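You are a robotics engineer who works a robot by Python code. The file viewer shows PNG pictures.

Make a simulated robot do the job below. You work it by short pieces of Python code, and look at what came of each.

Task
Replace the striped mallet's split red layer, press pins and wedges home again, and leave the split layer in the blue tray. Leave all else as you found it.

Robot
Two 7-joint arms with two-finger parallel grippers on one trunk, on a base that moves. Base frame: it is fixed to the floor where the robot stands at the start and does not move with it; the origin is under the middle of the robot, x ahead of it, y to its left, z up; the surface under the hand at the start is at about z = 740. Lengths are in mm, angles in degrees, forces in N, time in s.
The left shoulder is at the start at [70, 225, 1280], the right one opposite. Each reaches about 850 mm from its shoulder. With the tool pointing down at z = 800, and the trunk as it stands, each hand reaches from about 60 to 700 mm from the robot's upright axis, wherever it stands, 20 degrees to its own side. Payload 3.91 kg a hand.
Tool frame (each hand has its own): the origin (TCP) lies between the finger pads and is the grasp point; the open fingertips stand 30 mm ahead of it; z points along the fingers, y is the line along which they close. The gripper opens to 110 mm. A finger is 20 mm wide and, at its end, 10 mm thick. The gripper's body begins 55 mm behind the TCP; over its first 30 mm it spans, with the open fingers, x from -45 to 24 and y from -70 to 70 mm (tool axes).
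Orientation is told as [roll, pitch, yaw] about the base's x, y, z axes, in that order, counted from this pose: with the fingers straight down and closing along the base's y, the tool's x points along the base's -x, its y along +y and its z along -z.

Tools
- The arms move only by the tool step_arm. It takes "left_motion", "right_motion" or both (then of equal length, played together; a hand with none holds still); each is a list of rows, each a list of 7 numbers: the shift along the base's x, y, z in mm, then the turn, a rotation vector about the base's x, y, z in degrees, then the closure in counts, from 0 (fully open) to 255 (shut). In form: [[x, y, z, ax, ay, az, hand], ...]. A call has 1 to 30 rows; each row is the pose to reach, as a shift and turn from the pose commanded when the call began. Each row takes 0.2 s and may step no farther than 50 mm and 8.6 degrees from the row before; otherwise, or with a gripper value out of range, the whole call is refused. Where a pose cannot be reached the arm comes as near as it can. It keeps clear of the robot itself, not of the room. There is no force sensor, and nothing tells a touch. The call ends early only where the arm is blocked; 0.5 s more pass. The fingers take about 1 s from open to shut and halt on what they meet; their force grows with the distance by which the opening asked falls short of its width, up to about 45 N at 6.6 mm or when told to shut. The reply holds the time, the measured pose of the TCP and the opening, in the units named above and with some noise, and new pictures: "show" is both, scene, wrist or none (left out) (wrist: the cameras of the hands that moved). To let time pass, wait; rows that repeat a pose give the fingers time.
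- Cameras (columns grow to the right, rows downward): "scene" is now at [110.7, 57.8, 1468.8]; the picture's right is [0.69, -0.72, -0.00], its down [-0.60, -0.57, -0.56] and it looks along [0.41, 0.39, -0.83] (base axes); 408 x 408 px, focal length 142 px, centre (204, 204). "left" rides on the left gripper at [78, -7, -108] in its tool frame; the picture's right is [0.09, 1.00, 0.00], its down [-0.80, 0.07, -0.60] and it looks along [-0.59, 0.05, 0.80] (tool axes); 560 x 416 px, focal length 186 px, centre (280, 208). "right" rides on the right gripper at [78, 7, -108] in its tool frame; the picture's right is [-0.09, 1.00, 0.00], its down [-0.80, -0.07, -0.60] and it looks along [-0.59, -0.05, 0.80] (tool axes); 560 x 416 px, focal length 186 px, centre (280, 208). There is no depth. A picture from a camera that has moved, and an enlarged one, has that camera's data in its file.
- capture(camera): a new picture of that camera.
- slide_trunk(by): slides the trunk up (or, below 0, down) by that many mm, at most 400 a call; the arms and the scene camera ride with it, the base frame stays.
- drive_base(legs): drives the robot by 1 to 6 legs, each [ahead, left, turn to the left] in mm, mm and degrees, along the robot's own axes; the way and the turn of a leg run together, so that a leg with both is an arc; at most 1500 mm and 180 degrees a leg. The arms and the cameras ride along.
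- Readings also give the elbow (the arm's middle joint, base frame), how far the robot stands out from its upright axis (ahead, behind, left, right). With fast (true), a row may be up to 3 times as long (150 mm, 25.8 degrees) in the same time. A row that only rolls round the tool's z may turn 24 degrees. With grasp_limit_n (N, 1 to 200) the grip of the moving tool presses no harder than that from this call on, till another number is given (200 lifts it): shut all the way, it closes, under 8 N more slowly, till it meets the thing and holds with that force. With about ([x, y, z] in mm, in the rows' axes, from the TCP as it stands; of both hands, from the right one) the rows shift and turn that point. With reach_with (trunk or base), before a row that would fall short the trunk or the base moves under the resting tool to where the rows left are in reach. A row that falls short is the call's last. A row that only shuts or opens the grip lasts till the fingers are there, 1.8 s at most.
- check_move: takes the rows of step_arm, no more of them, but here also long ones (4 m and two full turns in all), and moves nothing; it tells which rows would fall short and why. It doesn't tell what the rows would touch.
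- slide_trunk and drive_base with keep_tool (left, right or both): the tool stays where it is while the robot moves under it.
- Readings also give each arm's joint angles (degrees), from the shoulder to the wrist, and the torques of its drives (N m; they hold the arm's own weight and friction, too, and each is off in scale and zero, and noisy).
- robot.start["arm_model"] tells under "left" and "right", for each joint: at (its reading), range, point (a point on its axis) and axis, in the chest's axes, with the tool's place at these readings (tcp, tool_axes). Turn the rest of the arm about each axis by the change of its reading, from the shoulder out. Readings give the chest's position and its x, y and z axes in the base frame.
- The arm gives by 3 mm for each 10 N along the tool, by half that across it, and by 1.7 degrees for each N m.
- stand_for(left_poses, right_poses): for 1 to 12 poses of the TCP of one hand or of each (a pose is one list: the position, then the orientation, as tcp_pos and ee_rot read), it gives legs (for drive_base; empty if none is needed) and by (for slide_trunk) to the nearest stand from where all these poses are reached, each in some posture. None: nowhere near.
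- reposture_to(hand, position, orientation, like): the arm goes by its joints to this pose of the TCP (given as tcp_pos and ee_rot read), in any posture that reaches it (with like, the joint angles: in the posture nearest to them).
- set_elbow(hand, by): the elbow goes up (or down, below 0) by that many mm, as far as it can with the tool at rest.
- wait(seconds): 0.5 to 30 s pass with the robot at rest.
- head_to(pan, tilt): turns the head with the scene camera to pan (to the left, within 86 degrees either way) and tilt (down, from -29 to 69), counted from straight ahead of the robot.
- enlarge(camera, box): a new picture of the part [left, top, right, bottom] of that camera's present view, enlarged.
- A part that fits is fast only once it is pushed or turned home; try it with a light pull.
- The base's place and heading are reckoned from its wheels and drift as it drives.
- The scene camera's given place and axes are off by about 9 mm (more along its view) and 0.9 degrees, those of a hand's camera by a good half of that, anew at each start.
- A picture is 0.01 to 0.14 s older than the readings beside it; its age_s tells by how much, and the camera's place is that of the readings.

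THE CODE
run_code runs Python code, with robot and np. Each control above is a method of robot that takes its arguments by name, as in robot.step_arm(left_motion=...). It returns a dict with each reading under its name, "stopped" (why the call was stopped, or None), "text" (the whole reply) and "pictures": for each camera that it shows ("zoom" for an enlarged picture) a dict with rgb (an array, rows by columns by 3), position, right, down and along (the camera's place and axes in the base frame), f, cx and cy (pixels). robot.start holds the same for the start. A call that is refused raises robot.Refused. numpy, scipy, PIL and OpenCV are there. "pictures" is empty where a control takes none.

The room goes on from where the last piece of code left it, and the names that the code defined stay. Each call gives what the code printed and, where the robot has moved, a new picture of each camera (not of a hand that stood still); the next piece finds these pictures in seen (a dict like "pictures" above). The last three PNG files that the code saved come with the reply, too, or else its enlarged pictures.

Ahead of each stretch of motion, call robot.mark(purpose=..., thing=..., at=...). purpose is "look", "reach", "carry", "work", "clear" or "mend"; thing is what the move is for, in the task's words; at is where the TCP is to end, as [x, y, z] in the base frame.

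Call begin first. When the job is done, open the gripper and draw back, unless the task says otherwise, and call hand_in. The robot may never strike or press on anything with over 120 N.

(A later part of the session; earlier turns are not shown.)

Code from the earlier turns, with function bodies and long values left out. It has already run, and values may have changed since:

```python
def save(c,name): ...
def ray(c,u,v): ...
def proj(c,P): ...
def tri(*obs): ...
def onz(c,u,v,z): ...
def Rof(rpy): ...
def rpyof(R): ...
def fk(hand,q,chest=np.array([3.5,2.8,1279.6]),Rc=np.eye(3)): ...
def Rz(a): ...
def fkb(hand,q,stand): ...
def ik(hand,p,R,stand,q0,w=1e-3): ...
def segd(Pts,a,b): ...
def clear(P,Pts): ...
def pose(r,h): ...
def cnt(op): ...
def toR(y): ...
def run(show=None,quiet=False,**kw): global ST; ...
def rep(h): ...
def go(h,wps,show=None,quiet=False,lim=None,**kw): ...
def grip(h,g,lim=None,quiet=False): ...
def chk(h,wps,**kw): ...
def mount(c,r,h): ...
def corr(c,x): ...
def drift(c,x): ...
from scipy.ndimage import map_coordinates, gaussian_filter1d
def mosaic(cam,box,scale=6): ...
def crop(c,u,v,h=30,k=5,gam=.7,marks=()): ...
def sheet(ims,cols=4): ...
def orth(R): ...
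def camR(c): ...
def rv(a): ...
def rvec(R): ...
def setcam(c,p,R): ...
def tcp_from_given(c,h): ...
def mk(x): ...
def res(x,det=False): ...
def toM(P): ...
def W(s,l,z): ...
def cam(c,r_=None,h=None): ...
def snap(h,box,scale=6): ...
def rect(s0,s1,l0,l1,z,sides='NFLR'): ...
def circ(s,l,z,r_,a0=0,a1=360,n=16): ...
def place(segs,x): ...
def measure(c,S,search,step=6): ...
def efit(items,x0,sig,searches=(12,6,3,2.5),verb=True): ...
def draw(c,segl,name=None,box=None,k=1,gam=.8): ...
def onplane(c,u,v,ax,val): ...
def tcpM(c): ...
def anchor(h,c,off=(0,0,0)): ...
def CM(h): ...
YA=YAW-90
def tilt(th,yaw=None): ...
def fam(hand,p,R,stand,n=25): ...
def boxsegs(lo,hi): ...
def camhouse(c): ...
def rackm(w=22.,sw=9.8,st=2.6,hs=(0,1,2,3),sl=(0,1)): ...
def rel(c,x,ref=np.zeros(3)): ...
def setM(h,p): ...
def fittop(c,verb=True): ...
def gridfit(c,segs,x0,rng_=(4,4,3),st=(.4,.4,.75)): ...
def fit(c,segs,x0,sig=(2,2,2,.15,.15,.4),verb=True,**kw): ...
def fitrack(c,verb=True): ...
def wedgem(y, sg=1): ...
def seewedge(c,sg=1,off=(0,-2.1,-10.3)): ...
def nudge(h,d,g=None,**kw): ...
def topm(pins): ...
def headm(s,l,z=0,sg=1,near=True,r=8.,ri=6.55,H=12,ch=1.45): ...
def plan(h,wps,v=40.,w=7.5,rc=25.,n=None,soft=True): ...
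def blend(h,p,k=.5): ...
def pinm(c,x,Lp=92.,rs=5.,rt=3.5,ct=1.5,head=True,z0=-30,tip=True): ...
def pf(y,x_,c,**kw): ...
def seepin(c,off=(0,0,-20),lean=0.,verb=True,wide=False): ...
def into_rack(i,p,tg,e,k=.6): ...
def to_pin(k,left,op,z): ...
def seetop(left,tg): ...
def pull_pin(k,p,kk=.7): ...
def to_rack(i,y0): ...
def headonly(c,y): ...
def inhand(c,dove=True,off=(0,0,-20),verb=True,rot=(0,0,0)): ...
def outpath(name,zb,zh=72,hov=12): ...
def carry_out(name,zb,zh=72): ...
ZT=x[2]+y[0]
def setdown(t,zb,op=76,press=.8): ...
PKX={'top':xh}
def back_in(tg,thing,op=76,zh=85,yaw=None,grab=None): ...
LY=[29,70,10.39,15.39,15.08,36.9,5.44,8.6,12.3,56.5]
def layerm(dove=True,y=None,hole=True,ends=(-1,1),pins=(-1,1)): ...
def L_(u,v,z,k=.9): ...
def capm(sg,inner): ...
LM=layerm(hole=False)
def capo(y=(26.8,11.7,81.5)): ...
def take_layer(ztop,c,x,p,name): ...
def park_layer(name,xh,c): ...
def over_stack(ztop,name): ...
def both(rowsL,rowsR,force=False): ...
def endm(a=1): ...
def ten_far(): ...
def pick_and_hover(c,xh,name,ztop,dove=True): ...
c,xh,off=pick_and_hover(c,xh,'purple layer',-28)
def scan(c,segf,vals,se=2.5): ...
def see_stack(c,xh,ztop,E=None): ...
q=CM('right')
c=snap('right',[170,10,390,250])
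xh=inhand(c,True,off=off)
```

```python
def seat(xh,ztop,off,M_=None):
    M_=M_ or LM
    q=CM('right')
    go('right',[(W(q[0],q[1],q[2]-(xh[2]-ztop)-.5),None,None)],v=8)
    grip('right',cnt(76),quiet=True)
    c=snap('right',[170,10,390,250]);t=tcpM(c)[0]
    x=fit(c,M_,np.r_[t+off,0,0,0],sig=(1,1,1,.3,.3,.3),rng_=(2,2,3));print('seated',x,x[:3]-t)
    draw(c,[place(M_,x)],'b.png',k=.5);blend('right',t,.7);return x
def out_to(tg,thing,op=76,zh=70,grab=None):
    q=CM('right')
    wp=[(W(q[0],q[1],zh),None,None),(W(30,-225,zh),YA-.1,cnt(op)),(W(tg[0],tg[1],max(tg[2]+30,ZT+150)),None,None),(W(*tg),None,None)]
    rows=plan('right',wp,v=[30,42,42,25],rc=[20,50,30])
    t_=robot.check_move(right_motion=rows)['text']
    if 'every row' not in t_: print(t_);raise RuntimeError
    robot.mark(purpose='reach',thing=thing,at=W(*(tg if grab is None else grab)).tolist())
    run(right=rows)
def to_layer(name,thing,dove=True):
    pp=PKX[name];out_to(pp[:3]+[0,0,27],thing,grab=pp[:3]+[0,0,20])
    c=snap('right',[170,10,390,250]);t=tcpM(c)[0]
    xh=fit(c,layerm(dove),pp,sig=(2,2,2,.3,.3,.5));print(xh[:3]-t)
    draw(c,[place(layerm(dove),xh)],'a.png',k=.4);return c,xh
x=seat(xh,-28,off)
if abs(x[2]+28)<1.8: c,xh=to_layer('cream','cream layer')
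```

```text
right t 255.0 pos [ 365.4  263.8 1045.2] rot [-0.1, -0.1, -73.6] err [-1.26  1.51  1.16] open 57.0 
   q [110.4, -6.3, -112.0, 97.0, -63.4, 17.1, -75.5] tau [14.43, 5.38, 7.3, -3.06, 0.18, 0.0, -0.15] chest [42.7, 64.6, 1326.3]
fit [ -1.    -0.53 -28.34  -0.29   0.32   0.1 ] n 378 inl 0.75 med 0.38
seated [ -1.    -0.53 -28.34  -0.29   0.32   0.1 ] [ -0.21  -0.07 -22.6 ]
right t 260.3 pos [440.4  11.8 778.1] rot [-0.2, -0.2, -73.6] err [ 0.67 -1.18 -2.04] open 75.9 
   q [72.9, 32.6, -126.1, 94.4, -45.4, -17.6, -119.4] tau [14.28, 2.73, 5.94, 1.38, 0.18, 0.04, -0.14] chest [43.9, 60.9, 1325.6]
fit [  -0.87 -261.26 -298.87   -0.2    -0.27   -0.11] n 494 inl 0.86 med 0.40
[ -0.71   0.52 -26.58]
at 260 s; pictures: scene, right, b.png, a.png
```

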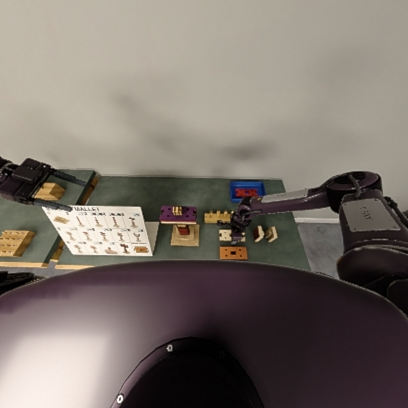

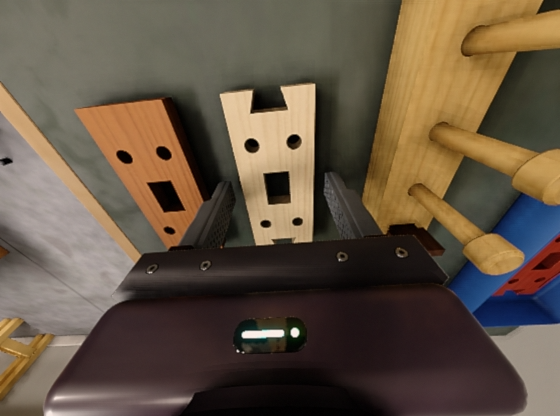

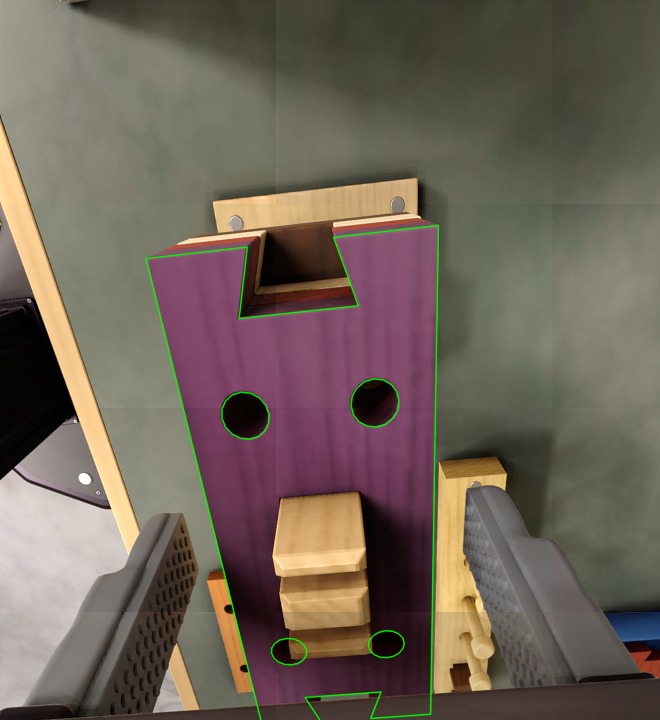

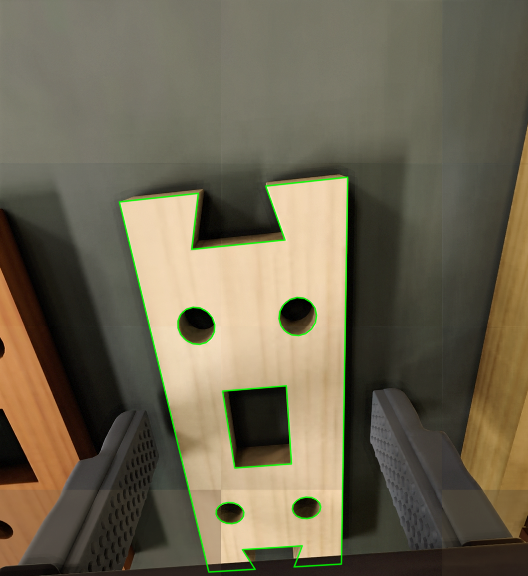

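```python
def ten_far():
    S=[[(-8,-13.65,0),(8,-13.65,0)],[(-8,-11.15,0),(8,-11.15,0)],[(-8,-4.7,-1.2),(8,-4.7,-1.2)]]
    for a in (-1,1):
        S+=[[(a*9.95,-10.2,-1.7),(a*9.95,-14.5,-1.7)],[(a*9.95,3,-1.7),(a*9.95,-4.5,-1.7)],[(a*8.25,-11.2,0),(a*8.25,-13.6,0)],[(a*8.1,3,0),(a*8.1,-3.7,0)]]
    return S
def endm2():
    w,L,tw,tl,ps,pl,pr,d0,d1,dl=LY
    return endm()+[[(a*29,70,0),(a*29,67,0)] for a in (-1,1)]+[[(-w,L,-14),(-d0-2,L,-14)],[(w-3,L,-14),(d0,L,-14)],[(-d1+2,dl,-14),(d1-2,dl,-14)]]
def pick_and_hover(c,xh,name,ztop,dove=True,hov=10):
    t=tcpM(c)[0];d=xh[:3]-t-[0,0,-20.2];blend('right',t,.6)
    nudge('right',[.75*d[0],.75*d[1],d[2]],g=cnt(64),n=2,quiet=True)
    grip('right',255,quiet=True)
    c=snap('right',[170,10,390,250]);xh=inhand(c,dove);off=xh[:3]-tcpM(c)[0]
    q=CM('right');tg=np.array([-off[0]-.3,-off[1]-.6,14-off[2]+hov])
    wp=[(W(q[0],q[1],ZT+165),None,None),(W(30,-225,75),None,None),(W(tg[0],tg[1],75),YA-.2,None),(W(*tg),None,None)]
    rows=plan('right',wp,v=[36,42,42,18],rc=[30,50,20])
    t_=robot.check_move(right_motion=rows)['text']
    if 'every row' not in t_: print(t_);raise RuntimeError
    robot.mark(purpose='carry',thing=name+" onto the tenon",at=W(0,0,ztop+20).tolist())
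    run(right=rows)
    c=snap('right',[170,10,390,250]);xh=inhand(c,dove,off=off)
    draw(c,[place(layerm(dove),xh)],'b.png',k=.5)
    return c,xh,off
c,xh,off=pick_and_hover(c,xh,'cream layer',-14)
xe,xt=see_stack(c,xh,-28,endm2())
```

```text
fit [  -0.69 -260.7  -297.64    0.     -0.58   -0.07] n 498 inl 0.85 med 0.41
layer in hand [ -0.09   0.46 -19.53] tilt [ 0.   -0.58] yaw -0.07298748366041362 hand yaw -0.10311549570825207
right t 266.8 pos [ 366.6  262.5 1094.9] rot [0.1, 0.2, -73.7] err [0.35 0.46 1.23] open 56.8 
   q [114.8, -4.2, -106.8, 98.3, -67.7, 21.5, -75.8] tau [15.13, 6.13, 7.93, -3.68, 0.03, 0.18, -0.13] chest [43.6, 63.7, 1327.8]
fit [-0.13  0.2  24.92  0.17 -0.39 -0.13] n 495 inl 0.81 med 0.44
layer in hand [ -0.07   0.54 -19.6 ] tilt [ 0.17 -0.39] yaw -0.1309510881101307 hand yaw -0.19543910801554887
fit [-0.77 -1.8   0.63 -0.    0.    0.18] n 71 inl 0.85 med 0.49
fit [ -1.24  -1.12 -27.24   0.     0.    -0.18] n 162 inl 0.96 med 0.41
held - lower layer [1.11 1.32 0.05]  held - tenon [0.64 2.  ] underside over tenon 10.28936363847803
at 267 s; pictures: scene, right, b.png, a.png
```

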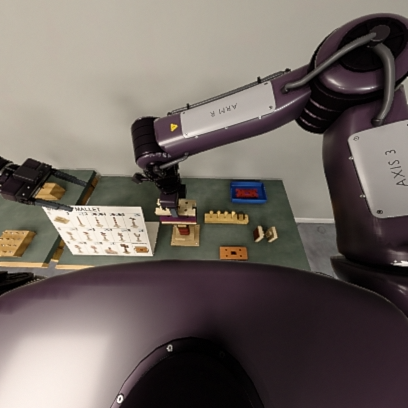

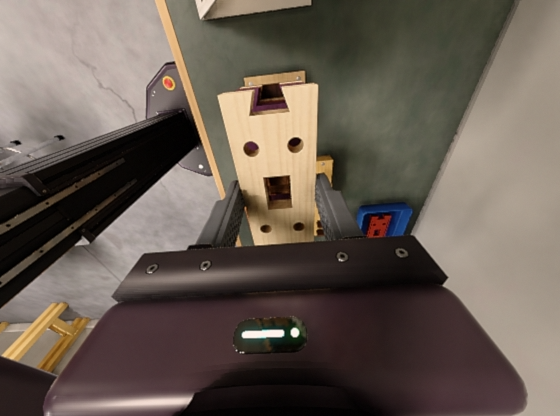

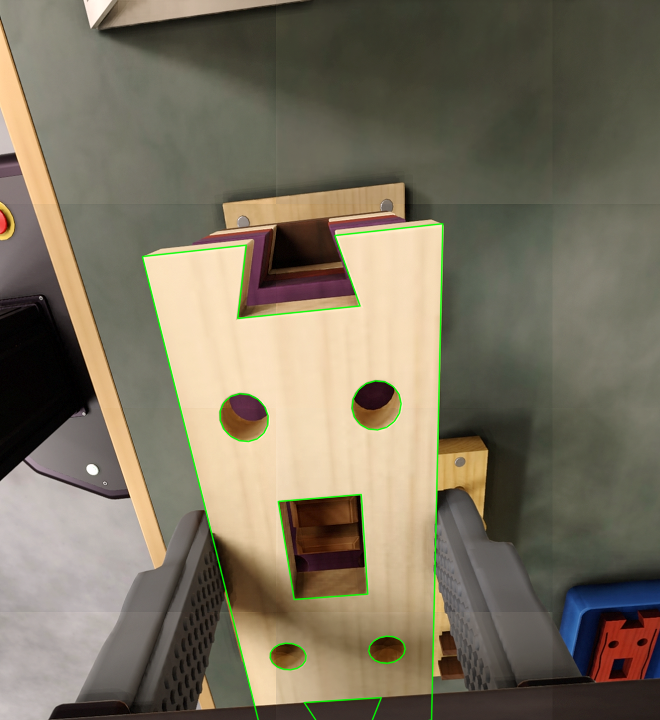

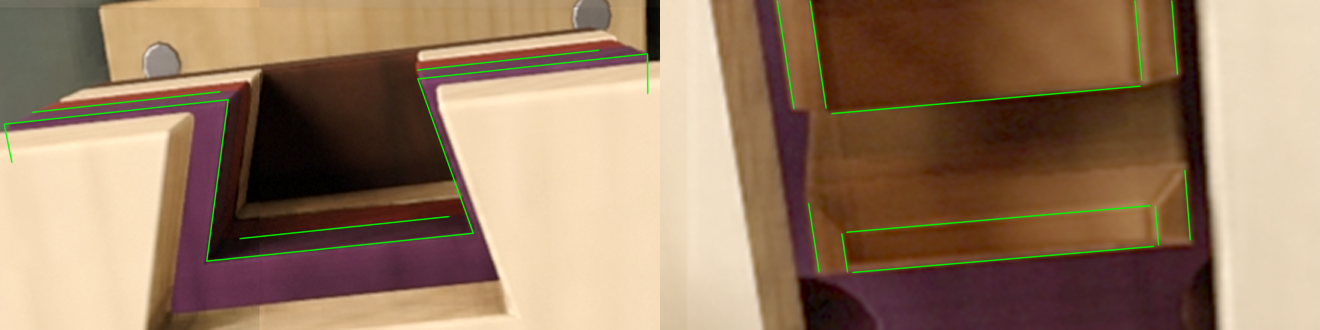

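```python
def enter(e,dz,off,dove=True,k=.65,deep=6):
    q=CM('right');a=q[:2]-k*np.array(e)
    go('right',[(W(a[0],a[1],q[2]-dz+3),None,None),(W(a[0],a[1],q[2]-dz-deep),None,None)],v=[5,3],rc=1,soft=False)
    c=snap('right',[170,10,390,250]);xh=inhand(c,dove,off=off)
    draw(c,[place(layerm(dove),xh)],'a.png',box=[300,600,900,1300]);return c,xh
c,xh=enter([.8,1.6],10.3,off)
```

```text
right t 268.3 pos [ 365.4  261.8 1078.8] rot [0.2, 0.1, -73.7] err [-0.65  0.9   1.43] open 56.8 
   q [113.2, -4.6, -108.2, 98.3, -66.6, 19.6, -75.5] tau [14.33, 5.02, 7.53, -3.9, 0.18, 0.13, -0.19] chest [43.5, 63.9, 1327.8]
fit [-1.52 -0.39  8.7   0.08 -0.53 -0.12] n 497 inl 0.82 med 0.44
layer in hand [ -0.04   0.5  -19.61] tilt [ 0.08 -0.53] yaw -0.12009476190423612 hand yaw -0.18526474509397417
at 268 s; pictures: scene, right, a.png
```

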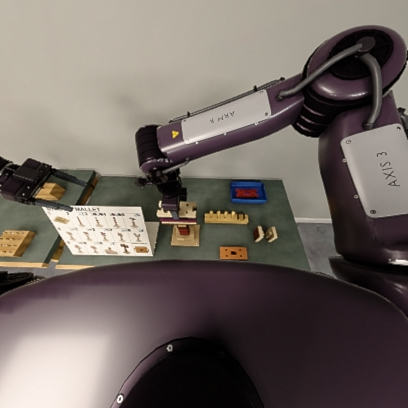

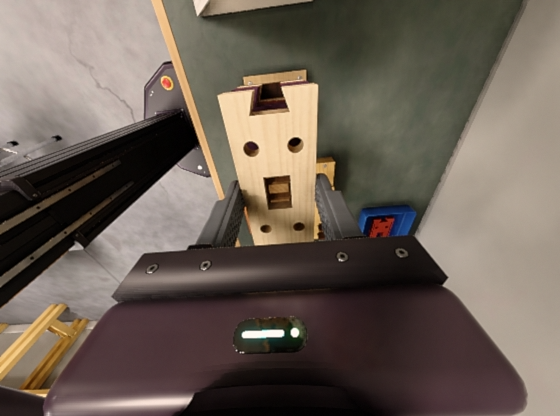

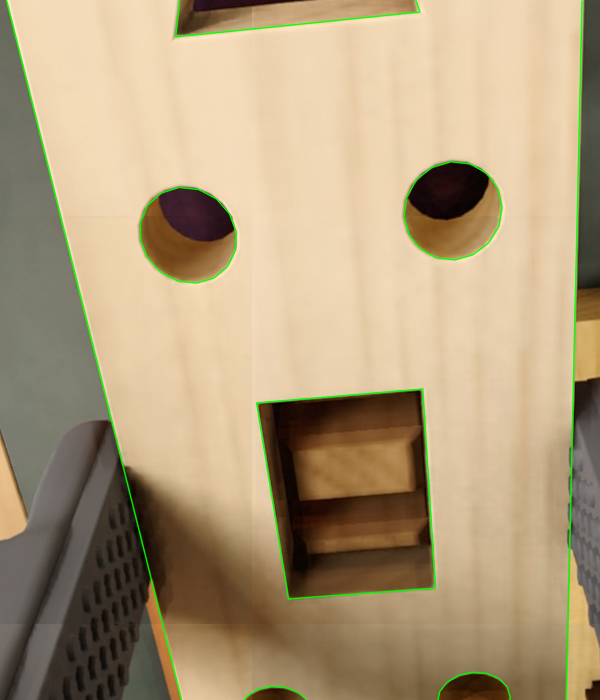

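```python
x=seat(xh+[0,0,.7,0,0,0],-14,off)
cs=snap('right',[230,70,320,130]);draw(cs,[],'c.png',k=1.5,gam=.6)
if abs(x[2]+14)<1.8:
    pp=PKX['capL'];tg=pp[:3]+[0,2.3,12]
    out_to(tg,'left end cap',grab=tg-[0,0,7])
    c=snap('right',[210,110,350,250]);t=tcpM(c)[0]
    CAPO=capo([26.8,12,81.6])
    xc=fit(c,CAPO,pp,sig=(1,1,1,.3,.3,.5));print(xc[:3]-t)
    draw(c,[place(CAPO,xc)],'a.png',k=.6)
```

```text
right t 269.8 pos [ 366.   262.1 1055.7] rot [0.0, 0.0, -73.7] err [-0.05  1.2   2.22] open 56.8 
   q [110.7, -5.4, -110.4, 97.4, -65.1, 17.5, -75.9] tau [13.73, 5.31, 6.18, -2.75, -0.03, -0.21, -0.15] chest [41.9, 63.6, 1326.9]
fit [ -0.76  -0.26 -14.79  -0.24  -0.34  -0.08] n 392 inl 0.85 med 0.40
seated [ -0.76  -0.26 -14.79  -0.24  -0.34  -0.08] [ -1.11   2.55 -17.39]
right t 275.1 pos [ 474.6 -111.   836.1] rot [-0.1, 0.0, -73.7] err [-2.59 -0.52  0.17] open 76.0 
   q [80.2, 58.7, -124.9, 104.8, -48.6, -15.1, -136.9] tau [12.33, 3.54, 6.46, 1.1, 0.01, 0.07, -0.14] chest [44.1, 61.7, 1326.6]
fit [  -0.28 -390.44 -221.89   -1.43   -0.49    0.53] n 192 inl 0.81 med 0.25
[ 1.68 -1.6  -7.21]
at 275 s; pictures: scene, right, b.png, c.png, a.png
```

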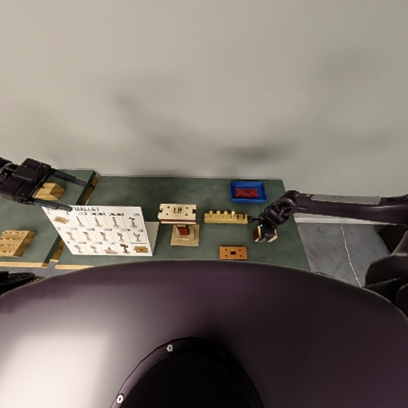

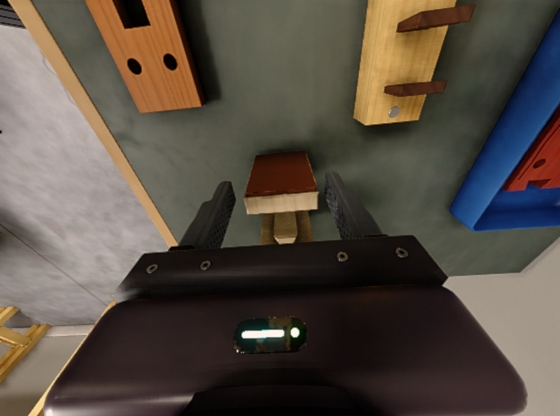

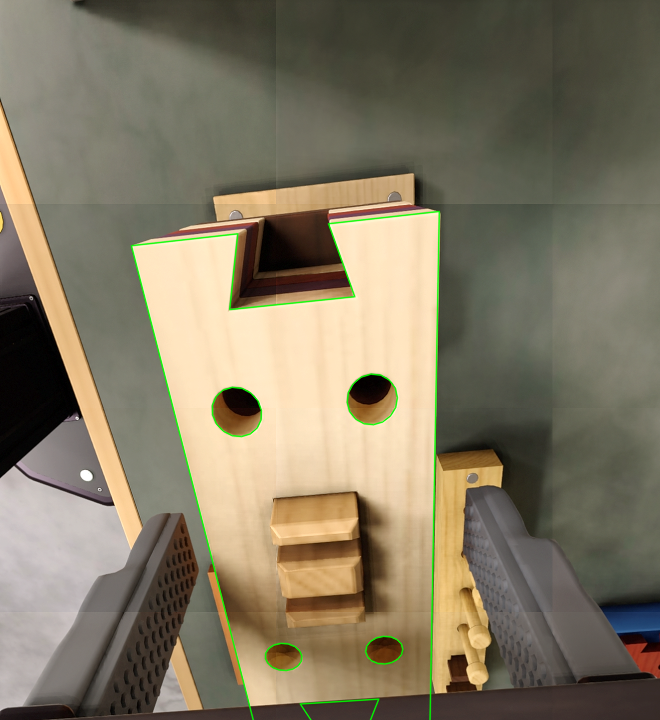

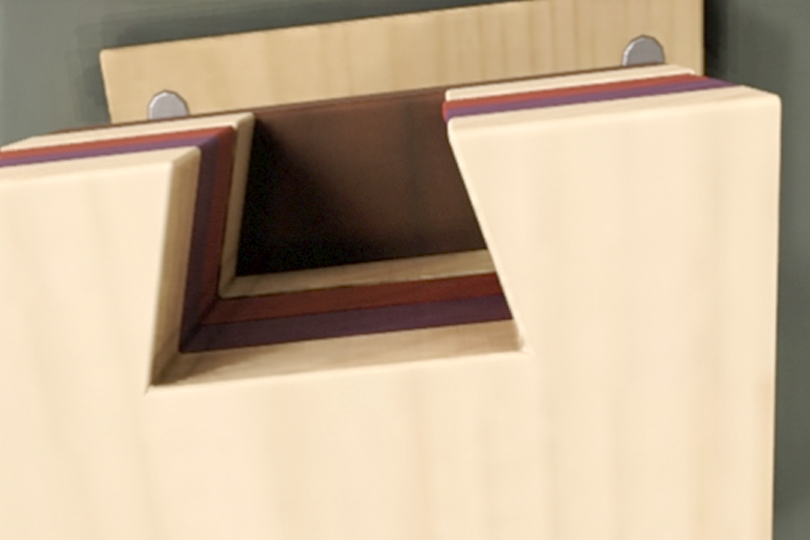

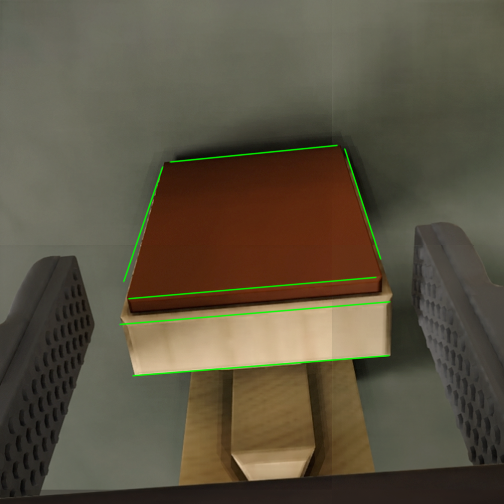

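```python
G=[(a,b,z) for a in np.arange(-2,2.1,.5) for b in np.arange(-3,3.1,.5) for z in (-1.5,0,1.5)]
g=G[np.argmax(scan(c,lambda v:place(CAPO,pp+np.r_[v,0,0,0]),G))]
xc=efit([(c,lambda x:place(CAPO,x))],pp+np.r_[g,0,0,0],[1,1,1,.3,.3,.3],searches=(3,2));d=xc[:3]-t;print(d)
draw(c,[place(CAPO,xc)],'b.png',k=.6)
want=np.array([0,-1.3,-3.9]);blend('right',t,.6)
m_=d-want;print('move',m_)
if -11<m_[2]<-4:
    nudge('right',[.8*m_[0],.8*m_[1],m_[2]],g=cnt(68),n=3,quiet=True)
    c=snap('right',[210,110,350,250]);t=tcpM(c)[0]
    xc=fit(c,CAPO,np.r_[t+want,xc[3:]],sig=(1,1,1,.3,.3,.3),rng_=(2,2,1.5));print(xc[:3]-t)
    draw(c,[place(CAPO,xc)],'a.png',k=.6)
```

```text
fit [  -0.03 -393.7  -226.04   -0.12    0.05    0.16] n 208 inl 0.92 med 0.18
[  1.93  -4.87 -11.36]
move [ 1.93 -3.57 -7.46]
fit [  -0.25 -394.48 -226.17   -0.11    0.05    0.08] n 215 inl 0.99 med 0.12
[ 0.07 -2.44 -5.54]
at 276 s; pictures: scene, right, b.png, a.png
```

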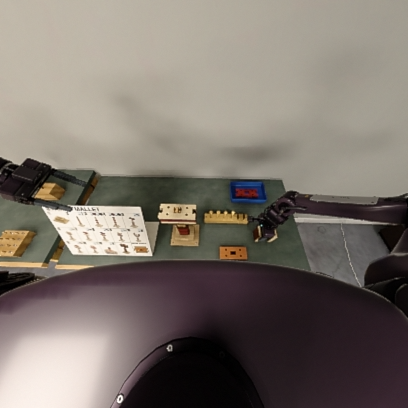

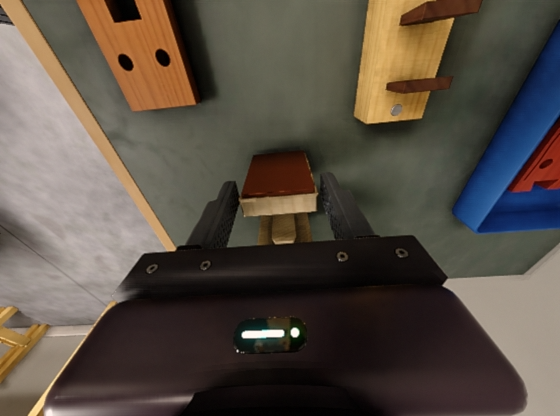

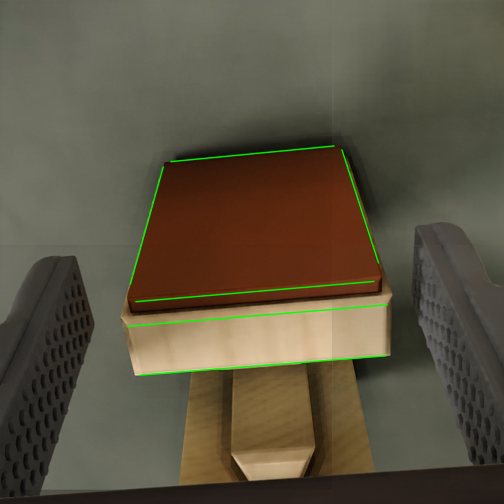

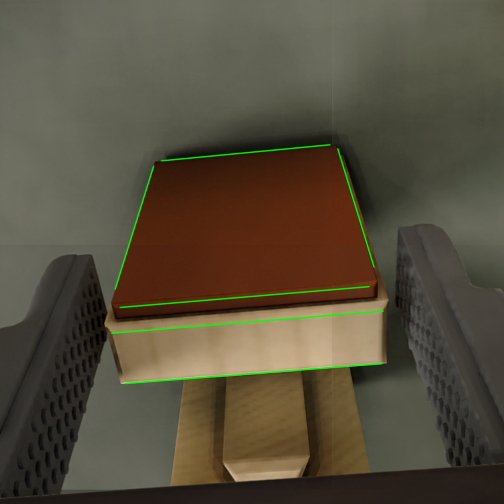

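```python
blend('right',t,.6);grip('right',255,quiet=True)
c=snap('right',[210,110,350,250]);t=tcpM(c)[0]
xc=fit(c,CAPO,np.r_[t+[0,-2.4,-5.5],0,0,0],sig=(1,1,1,.5,.3,.3),rng_=(1,1.5,1.5));off=xc[:3]-t;rot=xc[3:].copy();print(off,tcpM(c)[1])
q=CM('right');tg=np.array([-.5-off[0],79.5-off[1],78-off[2]])
wp=[(W(q[0],q[1],ZT+215),None,None),(W(30,-225,108),None,None),(W(tg[0],tg[1],108),YA-.2,None),(W(*tg),None,None)]
rows=plan('right',wp,v=[36,42,42,15],rc=[30,50,15])
t_=robot.check_move(right_motion=rows)['text'];print(t_,len(rows))
if 'every row' in t_:
    robot.mark(purpose='carry',thing="left end cap into its dovetail slot",at=W(tg[0],tg[1],5.5).tolist())
    run(right=rows)
    c=snap('right',[190,60,370,250]);t=tcpM(c)[0];print(t)
    xc=efit([(c,lambda x:place(CAPO,x))],np.r_[t+off,rot],[.3,.3,.3,.2,.2,.2],searches=(3,2))
    x=fit(c,layerm(hole=False,pins=(-1,),ends=(-1,)),np.r_[0,0,-14,0,0,0],sig=(2,2,1,.2,.15,.5))
    draw(c,[place(layerm(hole=False),x),place(CAPO,xc)],'a.png',box=[200,350,900,1140]);S=snap('scene',[125,175,205,245]);draw(S,[],'b.png',k=2)
```

```text
fit [   0.02 -394.7  -225.76    0.01   -0.25    0.09] n 222 inl 0.99 med 0.12
[-0.02 -2.33 -4.82] [ -0.05  -0.   -90.19]
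every row is in reach 22
right t 283.4 pos [ 342.3  344.3 1133.2] rot [0.1, 0.0, -73.6] err [-0.17  2.86  0.24] open 56.8 
   q [110.7, -18.6, -96.6, 75.9, -81.6, 21.9, -83.9] tau [14.08, 6.89, 7.84, -3.77, 0.05, 0.08, -0.14] chest [42.7, 64.7, 1327.8]
[-0.43 83.89 82.5 ]
fit [-0.48 81.4  77.35  0.13 -0.39  0.21] n 224 inl 0.82 med 0.40
fit [ -0.68  -0.62 -13.97   0.15   0.02  -0.17] n 73 inl 0.93 med 0.23
at 283 s; pictures: scene, right, a.png, b.png
```

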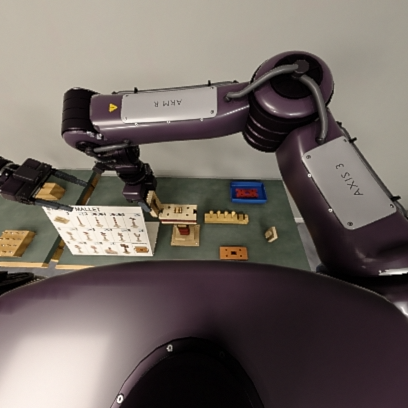

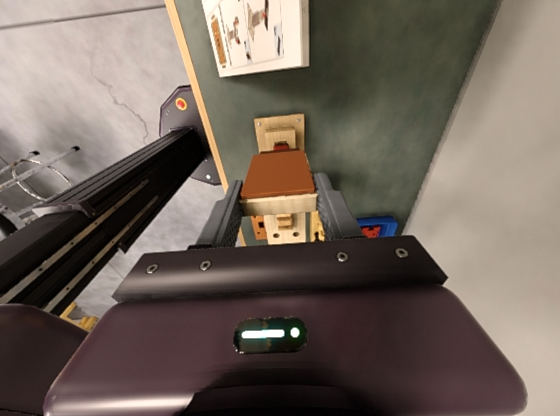

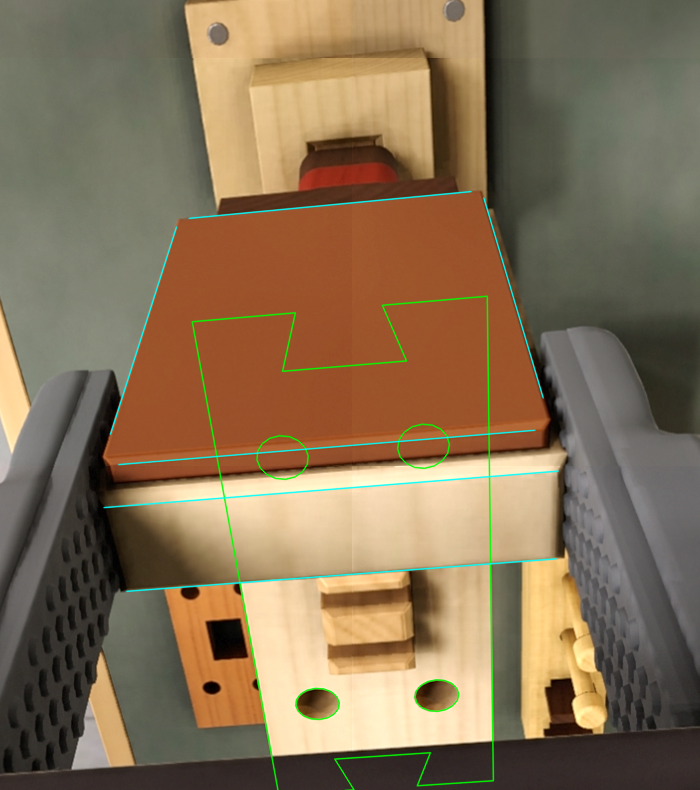

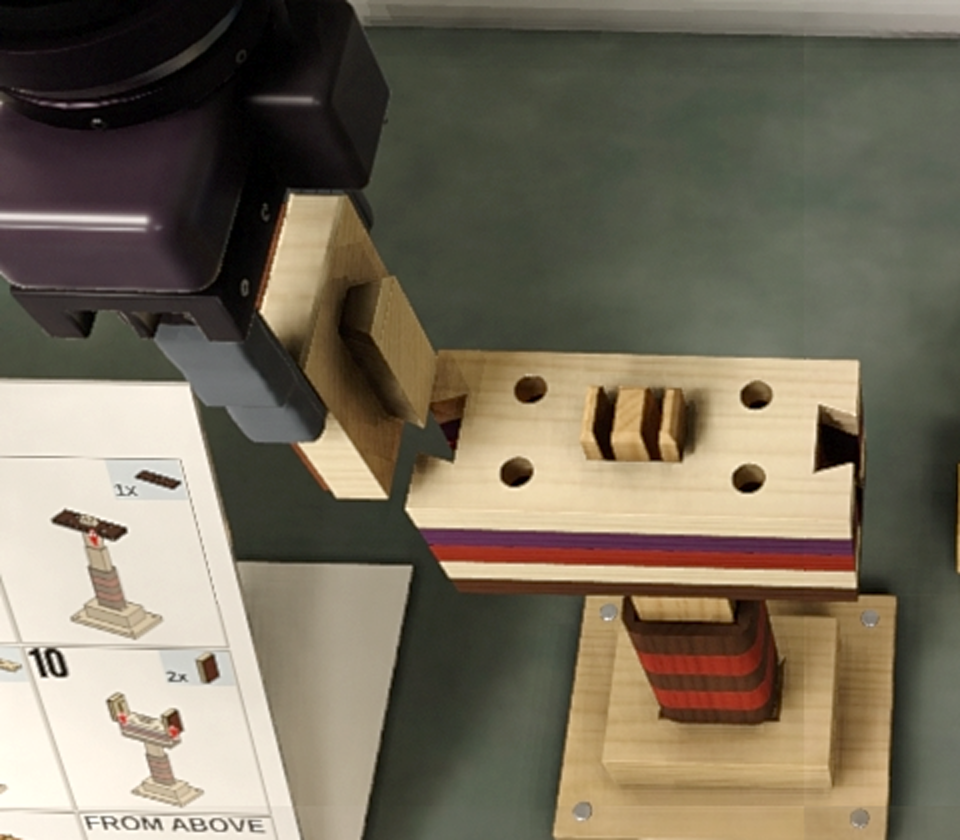

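```python
def scene_cap(S,sg,xc,x):
    Ls=layerm(hole=False,ends=(-sg,))+[[(-29,-65,z),(-29,65,z)] for z in (-14,-28,-42,-56)]+endm(sg)[:1]+endm(sg)[4:]
    xs=fit(S,Ls,np.r_[x[:3],0,0,0],sig=(2,2,2,.1,.1,.3),rng_=(3,3,3))
    C_=[[(-29,-sg*8.2,-45),(-29,-sg*8.2,-82)],[(-29,sg*8,-55),(-29,sg*8,-82)],[(-29,-6,-83.75),(-29,6,-83.75)]]
    if sg>0: C_+=[[(-11.72,-sg*21.56,-20),(-11.72,-sg*21.56,-63)],[(11.72,-sg*21.56,-20),(11.72,-sg*21.56,-60)],[(-27,-sg*8.2,-83.75),(-10,-sg*8.2,-83.75)],[(-10,-sg*21.56,-64.7),(5,-sg*21.56,-64.7)]]
    x0=xc+np.r_[xs[:3]-x[:3],0,0,0]
    xk=efit([(S,lambda y:place(C_,y))],x0,[.3,1.5,.3,.05,.05,.05],searches=(4,3,2));print('scene says cap l differs by',xk[1]-x0[1])
    draw(S,[place(Ls,xs),place(C_,xk)],'b.png',k=2.2)
scene_cap(S,1,xc,x)
```

```text
fit [  0.48  -0.04 -14.05   0.04   0.1   -0.12] n 270 inl 0.97 med 0.27
fit [ 0.31 81.66 77.04  0.12 -0.38  0.21] n 22 inl 0.82 med 0.34
scene says cap l differs by -0.32025236917053235
at 283 s; pictures: b.png
```

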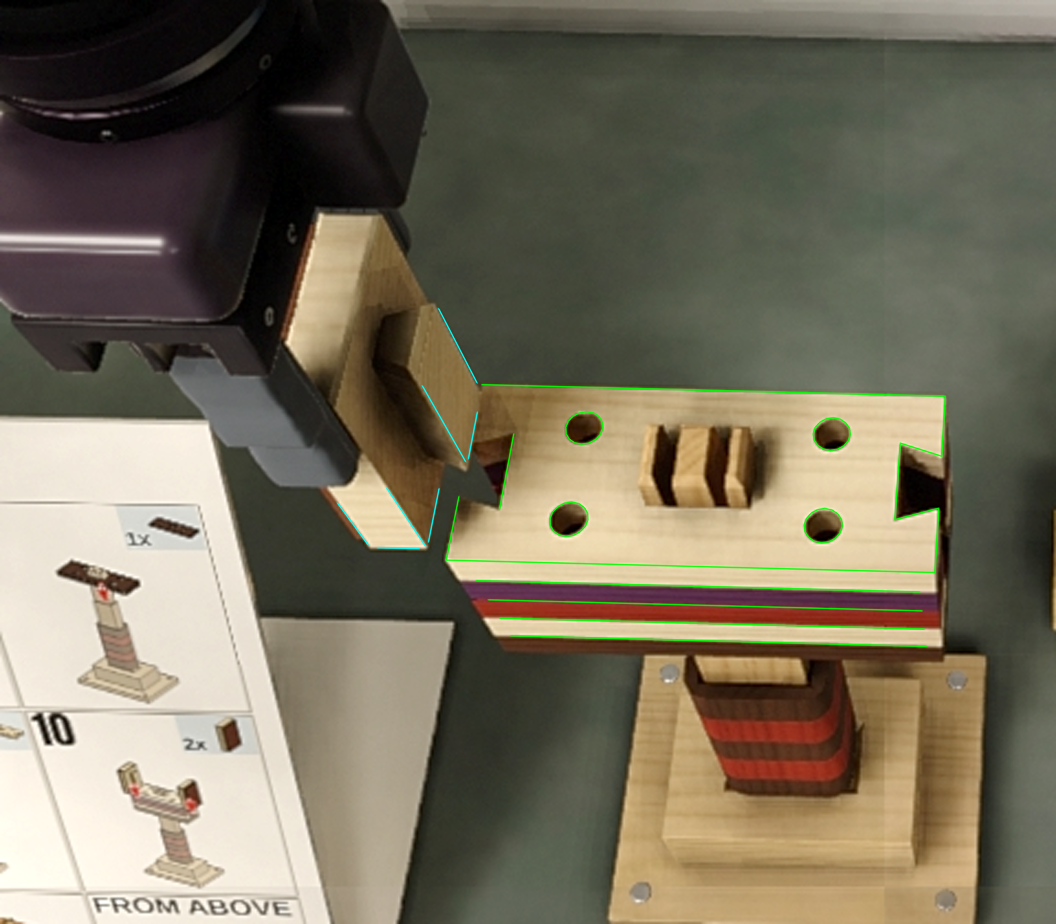

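```python
import inspect
print(off,rot)
c=snap('right',[180,130,380,330])
from PIL import Image
Image.fromarray(c['rgb']).save('a.png')
```

```text
[-0.02 -2.33 -4.82] [ 0.01 -0.25  0.09]
at 283 s; pictures: a.png
```

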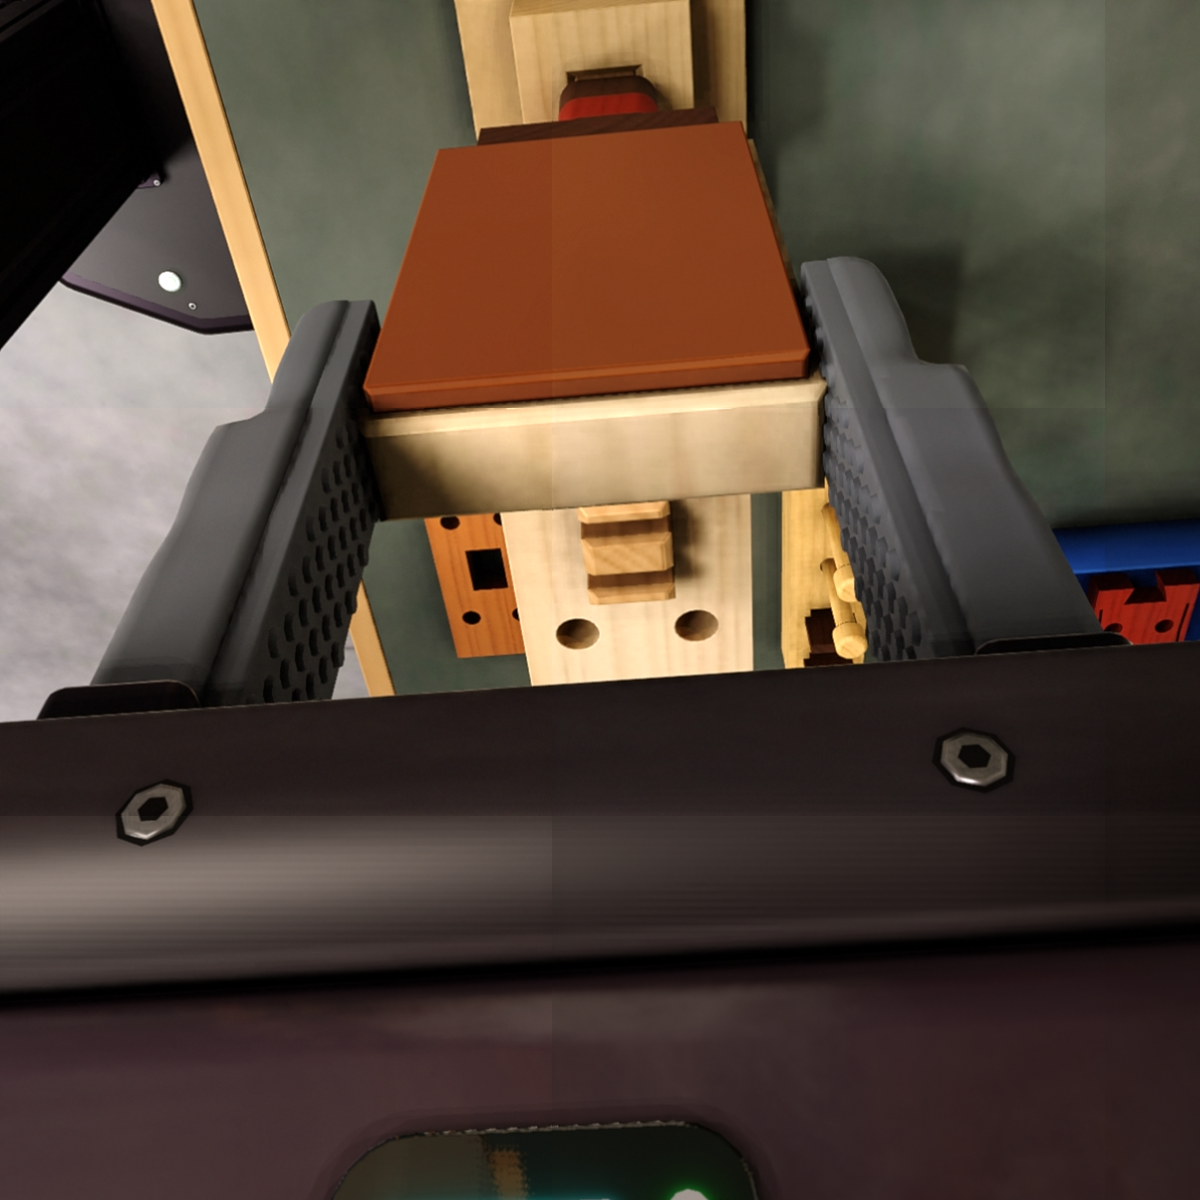

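```python
Image.fromarray(c['rgb'][::8,::8]).save('a.png')
```

```text
at 283 s; pictures: a.png
```

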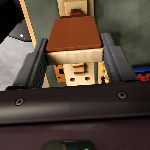

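```python
q=CM('right');print(q)
robot.mark(purpose='carry',thing='left end cap into its dovetail slot',at=W(q[0]-.35,q[1]-1.8,5).tolist())
go('right',[(W(q[0]-.35,q[1]-1.8,q[2]-6),None,None),(W(q[0]-.35,q[1]-1.8,q[2]-17.5),None,None)],v=[6,7],rc=2,soft=False)
def capcheckL():
    c=snap('right',[170,100,390,280]);t=tcpM(c)[0]
    Lm=layerm(hole=False,pins=(-1,),ends=(-1,))
    x=fit(c,Lm,np.r_[0,0,-14,0,0,0],sig=(2,2,1,.2,.15,.5))
    xc=efit([(c,lambda x:place(CAPO,x))],np.r_[t+off,rot],[1,1,1,.3,.3,.3],searches=(5,3,2))
    print('cap in hand',xc[:3]-t,xc[3:],'err',xc[:3]-x[:3]-[0,79.5,14])
    draw(c,[place(Lm,x),place(CAPO,xc)],'a.png',k=.8)
    return c,x,xc
c,x,xc=capcheckL()
S=snap('scene',[125,175,205,245]);scene_cap(S,1,xc,x)
```

```text
[-0.48 81.83 82.82]
right t 284.6 pos [ 342.7  342.2 1116.3] rot [0.0, -0.1, -73.6] err [0.06 2.58 0.84] open 56.8 
   q [113.9, -18.9, -102.6, 78.5, -74.0, 25.9, -80.4] tau [13.7, 7.51, 7.19, -4.25, 0.19, 0.03, -0.13] chest [42.6, 64.8, 1328.1]
fit [ -0.68  -0.29 -14.63   0.03   0.03  -0.1 ] n 65 inl 0.86 med 0.22
fit [-0.16 79.81 60.33  0.05 -0.35  0.18] n 223 inl 0.80 med 0.24
cap in hand [-0.05 -2.55 -5.27] [ 0.05 -0.35  0.18] err [ 0.52  0.6  60.96]
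fit [  0.81   0.06 -14.02   0.04   0.11  -0.13] n 269 inl 0.96 med 0.26
fit [ 1.1  80.02 60.81  0.05 -0.35  0.18] n 21 inl 0.81 med 0.40
scene says cap l differs by -0.13992085639414142
at 285 s; pictures: scene, right, a.png, b.png
```

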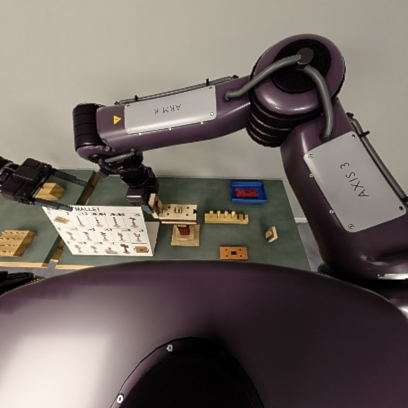

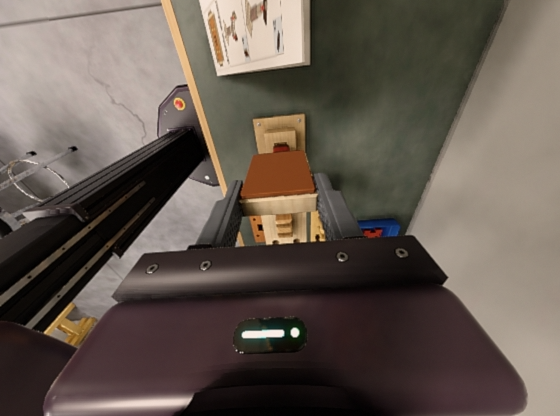

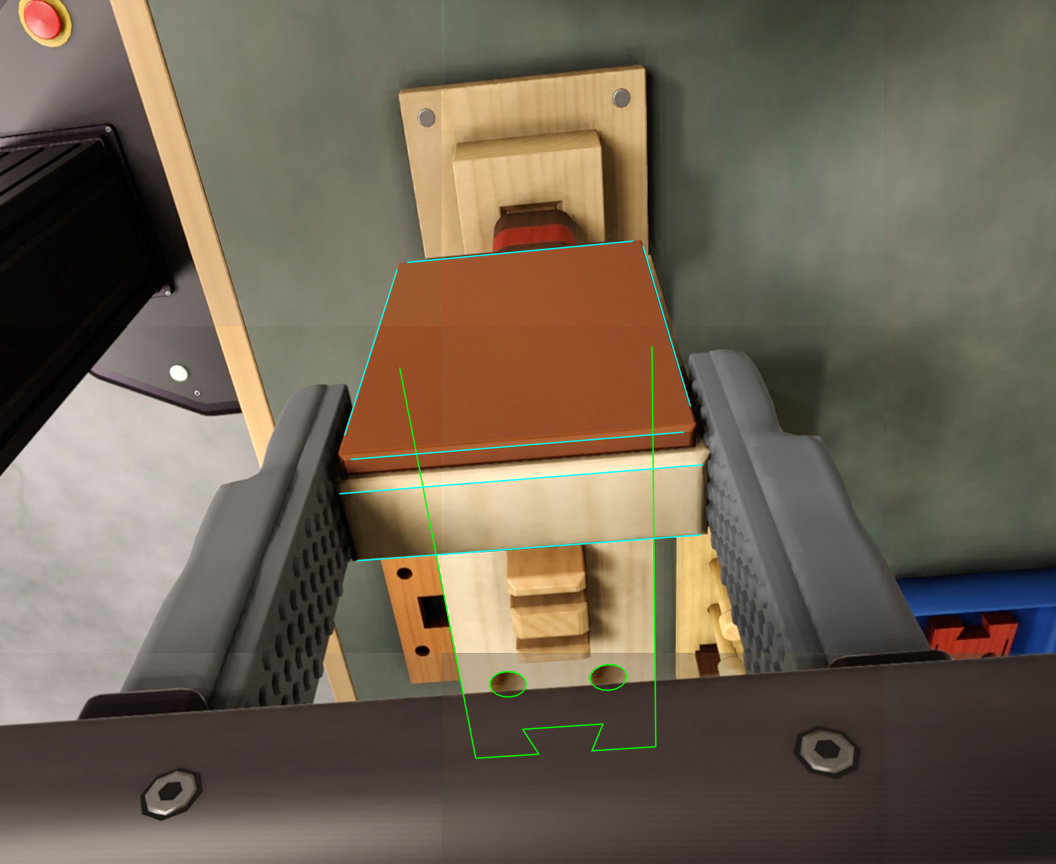

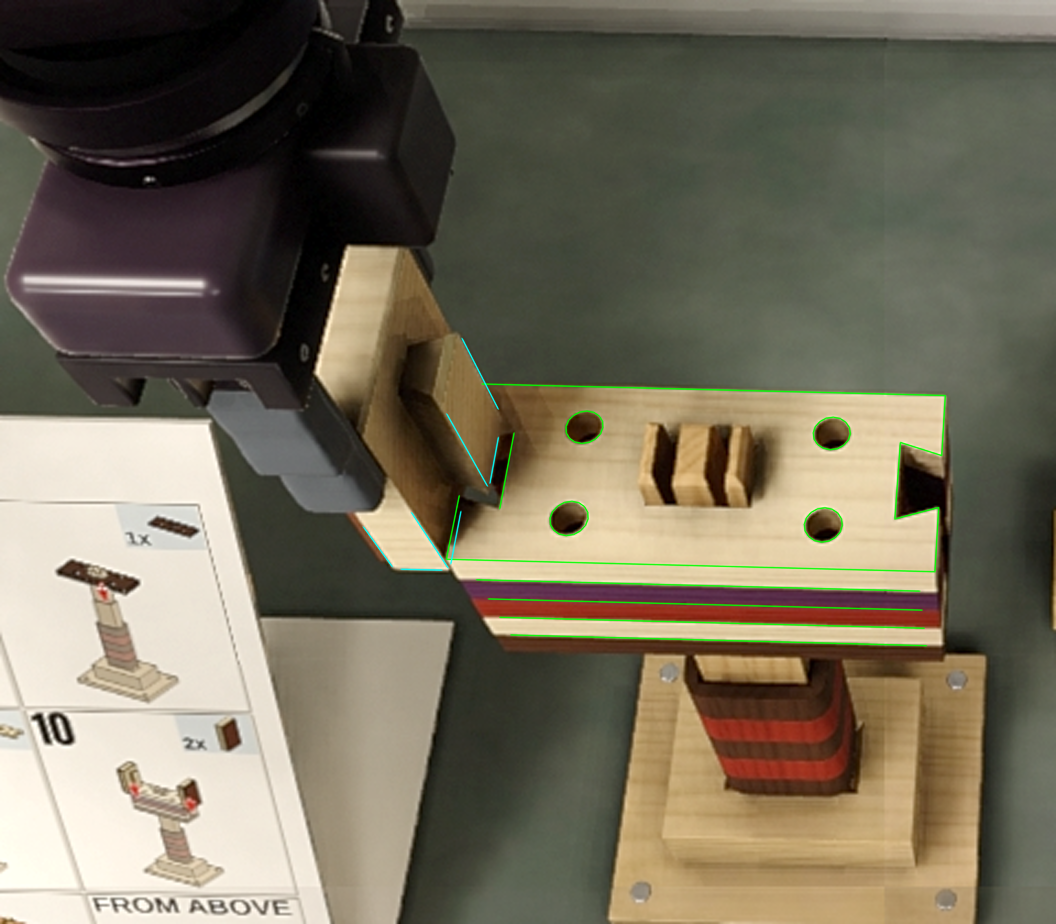

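```python
q=CM('right')
go('right',[(W(q[0]-.3,q[1]-.3,q[2]-4),None,None),(W(q[0]-.3,q[1]-.3,q[2]-26),None,None)],v=[4,5],rc=1,soft=False)
def capL2():
    c=snap('right',[170,100,390,280]);t=tcpM(c)[0]
    xc=efit([(c,lambda x:place(CAPO,x))],np.r_[t+off,rot],[1,1,1,.3,.3,.3],searches=(5,3,2))
    print('tcp',t,'cap in hand',xc[:3]-t,xc[3:])
    draw(c,[place(CAPO,xc)],'a.png',k=.6)
    S=snap('scene',[125,175,205,245])
    Ls=layerm(hole=False,ends=(-1,))+[[(-29,-65,z),(-29,65,z)] for z in (-14,-28,-42,-56)]
    xs=fit(S,Ls,np.r_[.8,0,-14,0,0,0],sig=(2,2,2,.1,.1,.3),rng_=(3,3,3));draw(S,[place(Ls,xs)],'b.png',k=2.2)
    return c,xc,xs
c,xc,xs=capL2()
```

```text
right t 286.3 pos [ 343.8  341.5 1089.5] rot [0.0, -0.1, -73.6] err [1.36 2.26 0.04] open 56.8 
   q [111.1, -19.2, -104.8, 78.7, -72.0, 23.5, -79.7] tau [14.01, 7.04, 7.24, -3.92, 0.18, -0.02, -0.11] chest [42.7, 65.3, 1327.0]
fit [ 0.77 78.43 34.29  0.04 -0.29  0.2 ] n 224 inl 0.92 med 0.17
tcp [ 0.79 80.81 39.27] cap in hand [-0.03 -2.38 -4.98] [ 0.04 -0.29  0.2 ]
fit [  1.49   0.19 -14.63   0.04   0.15  -0.25] n 265 inl 0.95 med 0.25
at 286 s; pictures: scene, right, a.png, b.png
```

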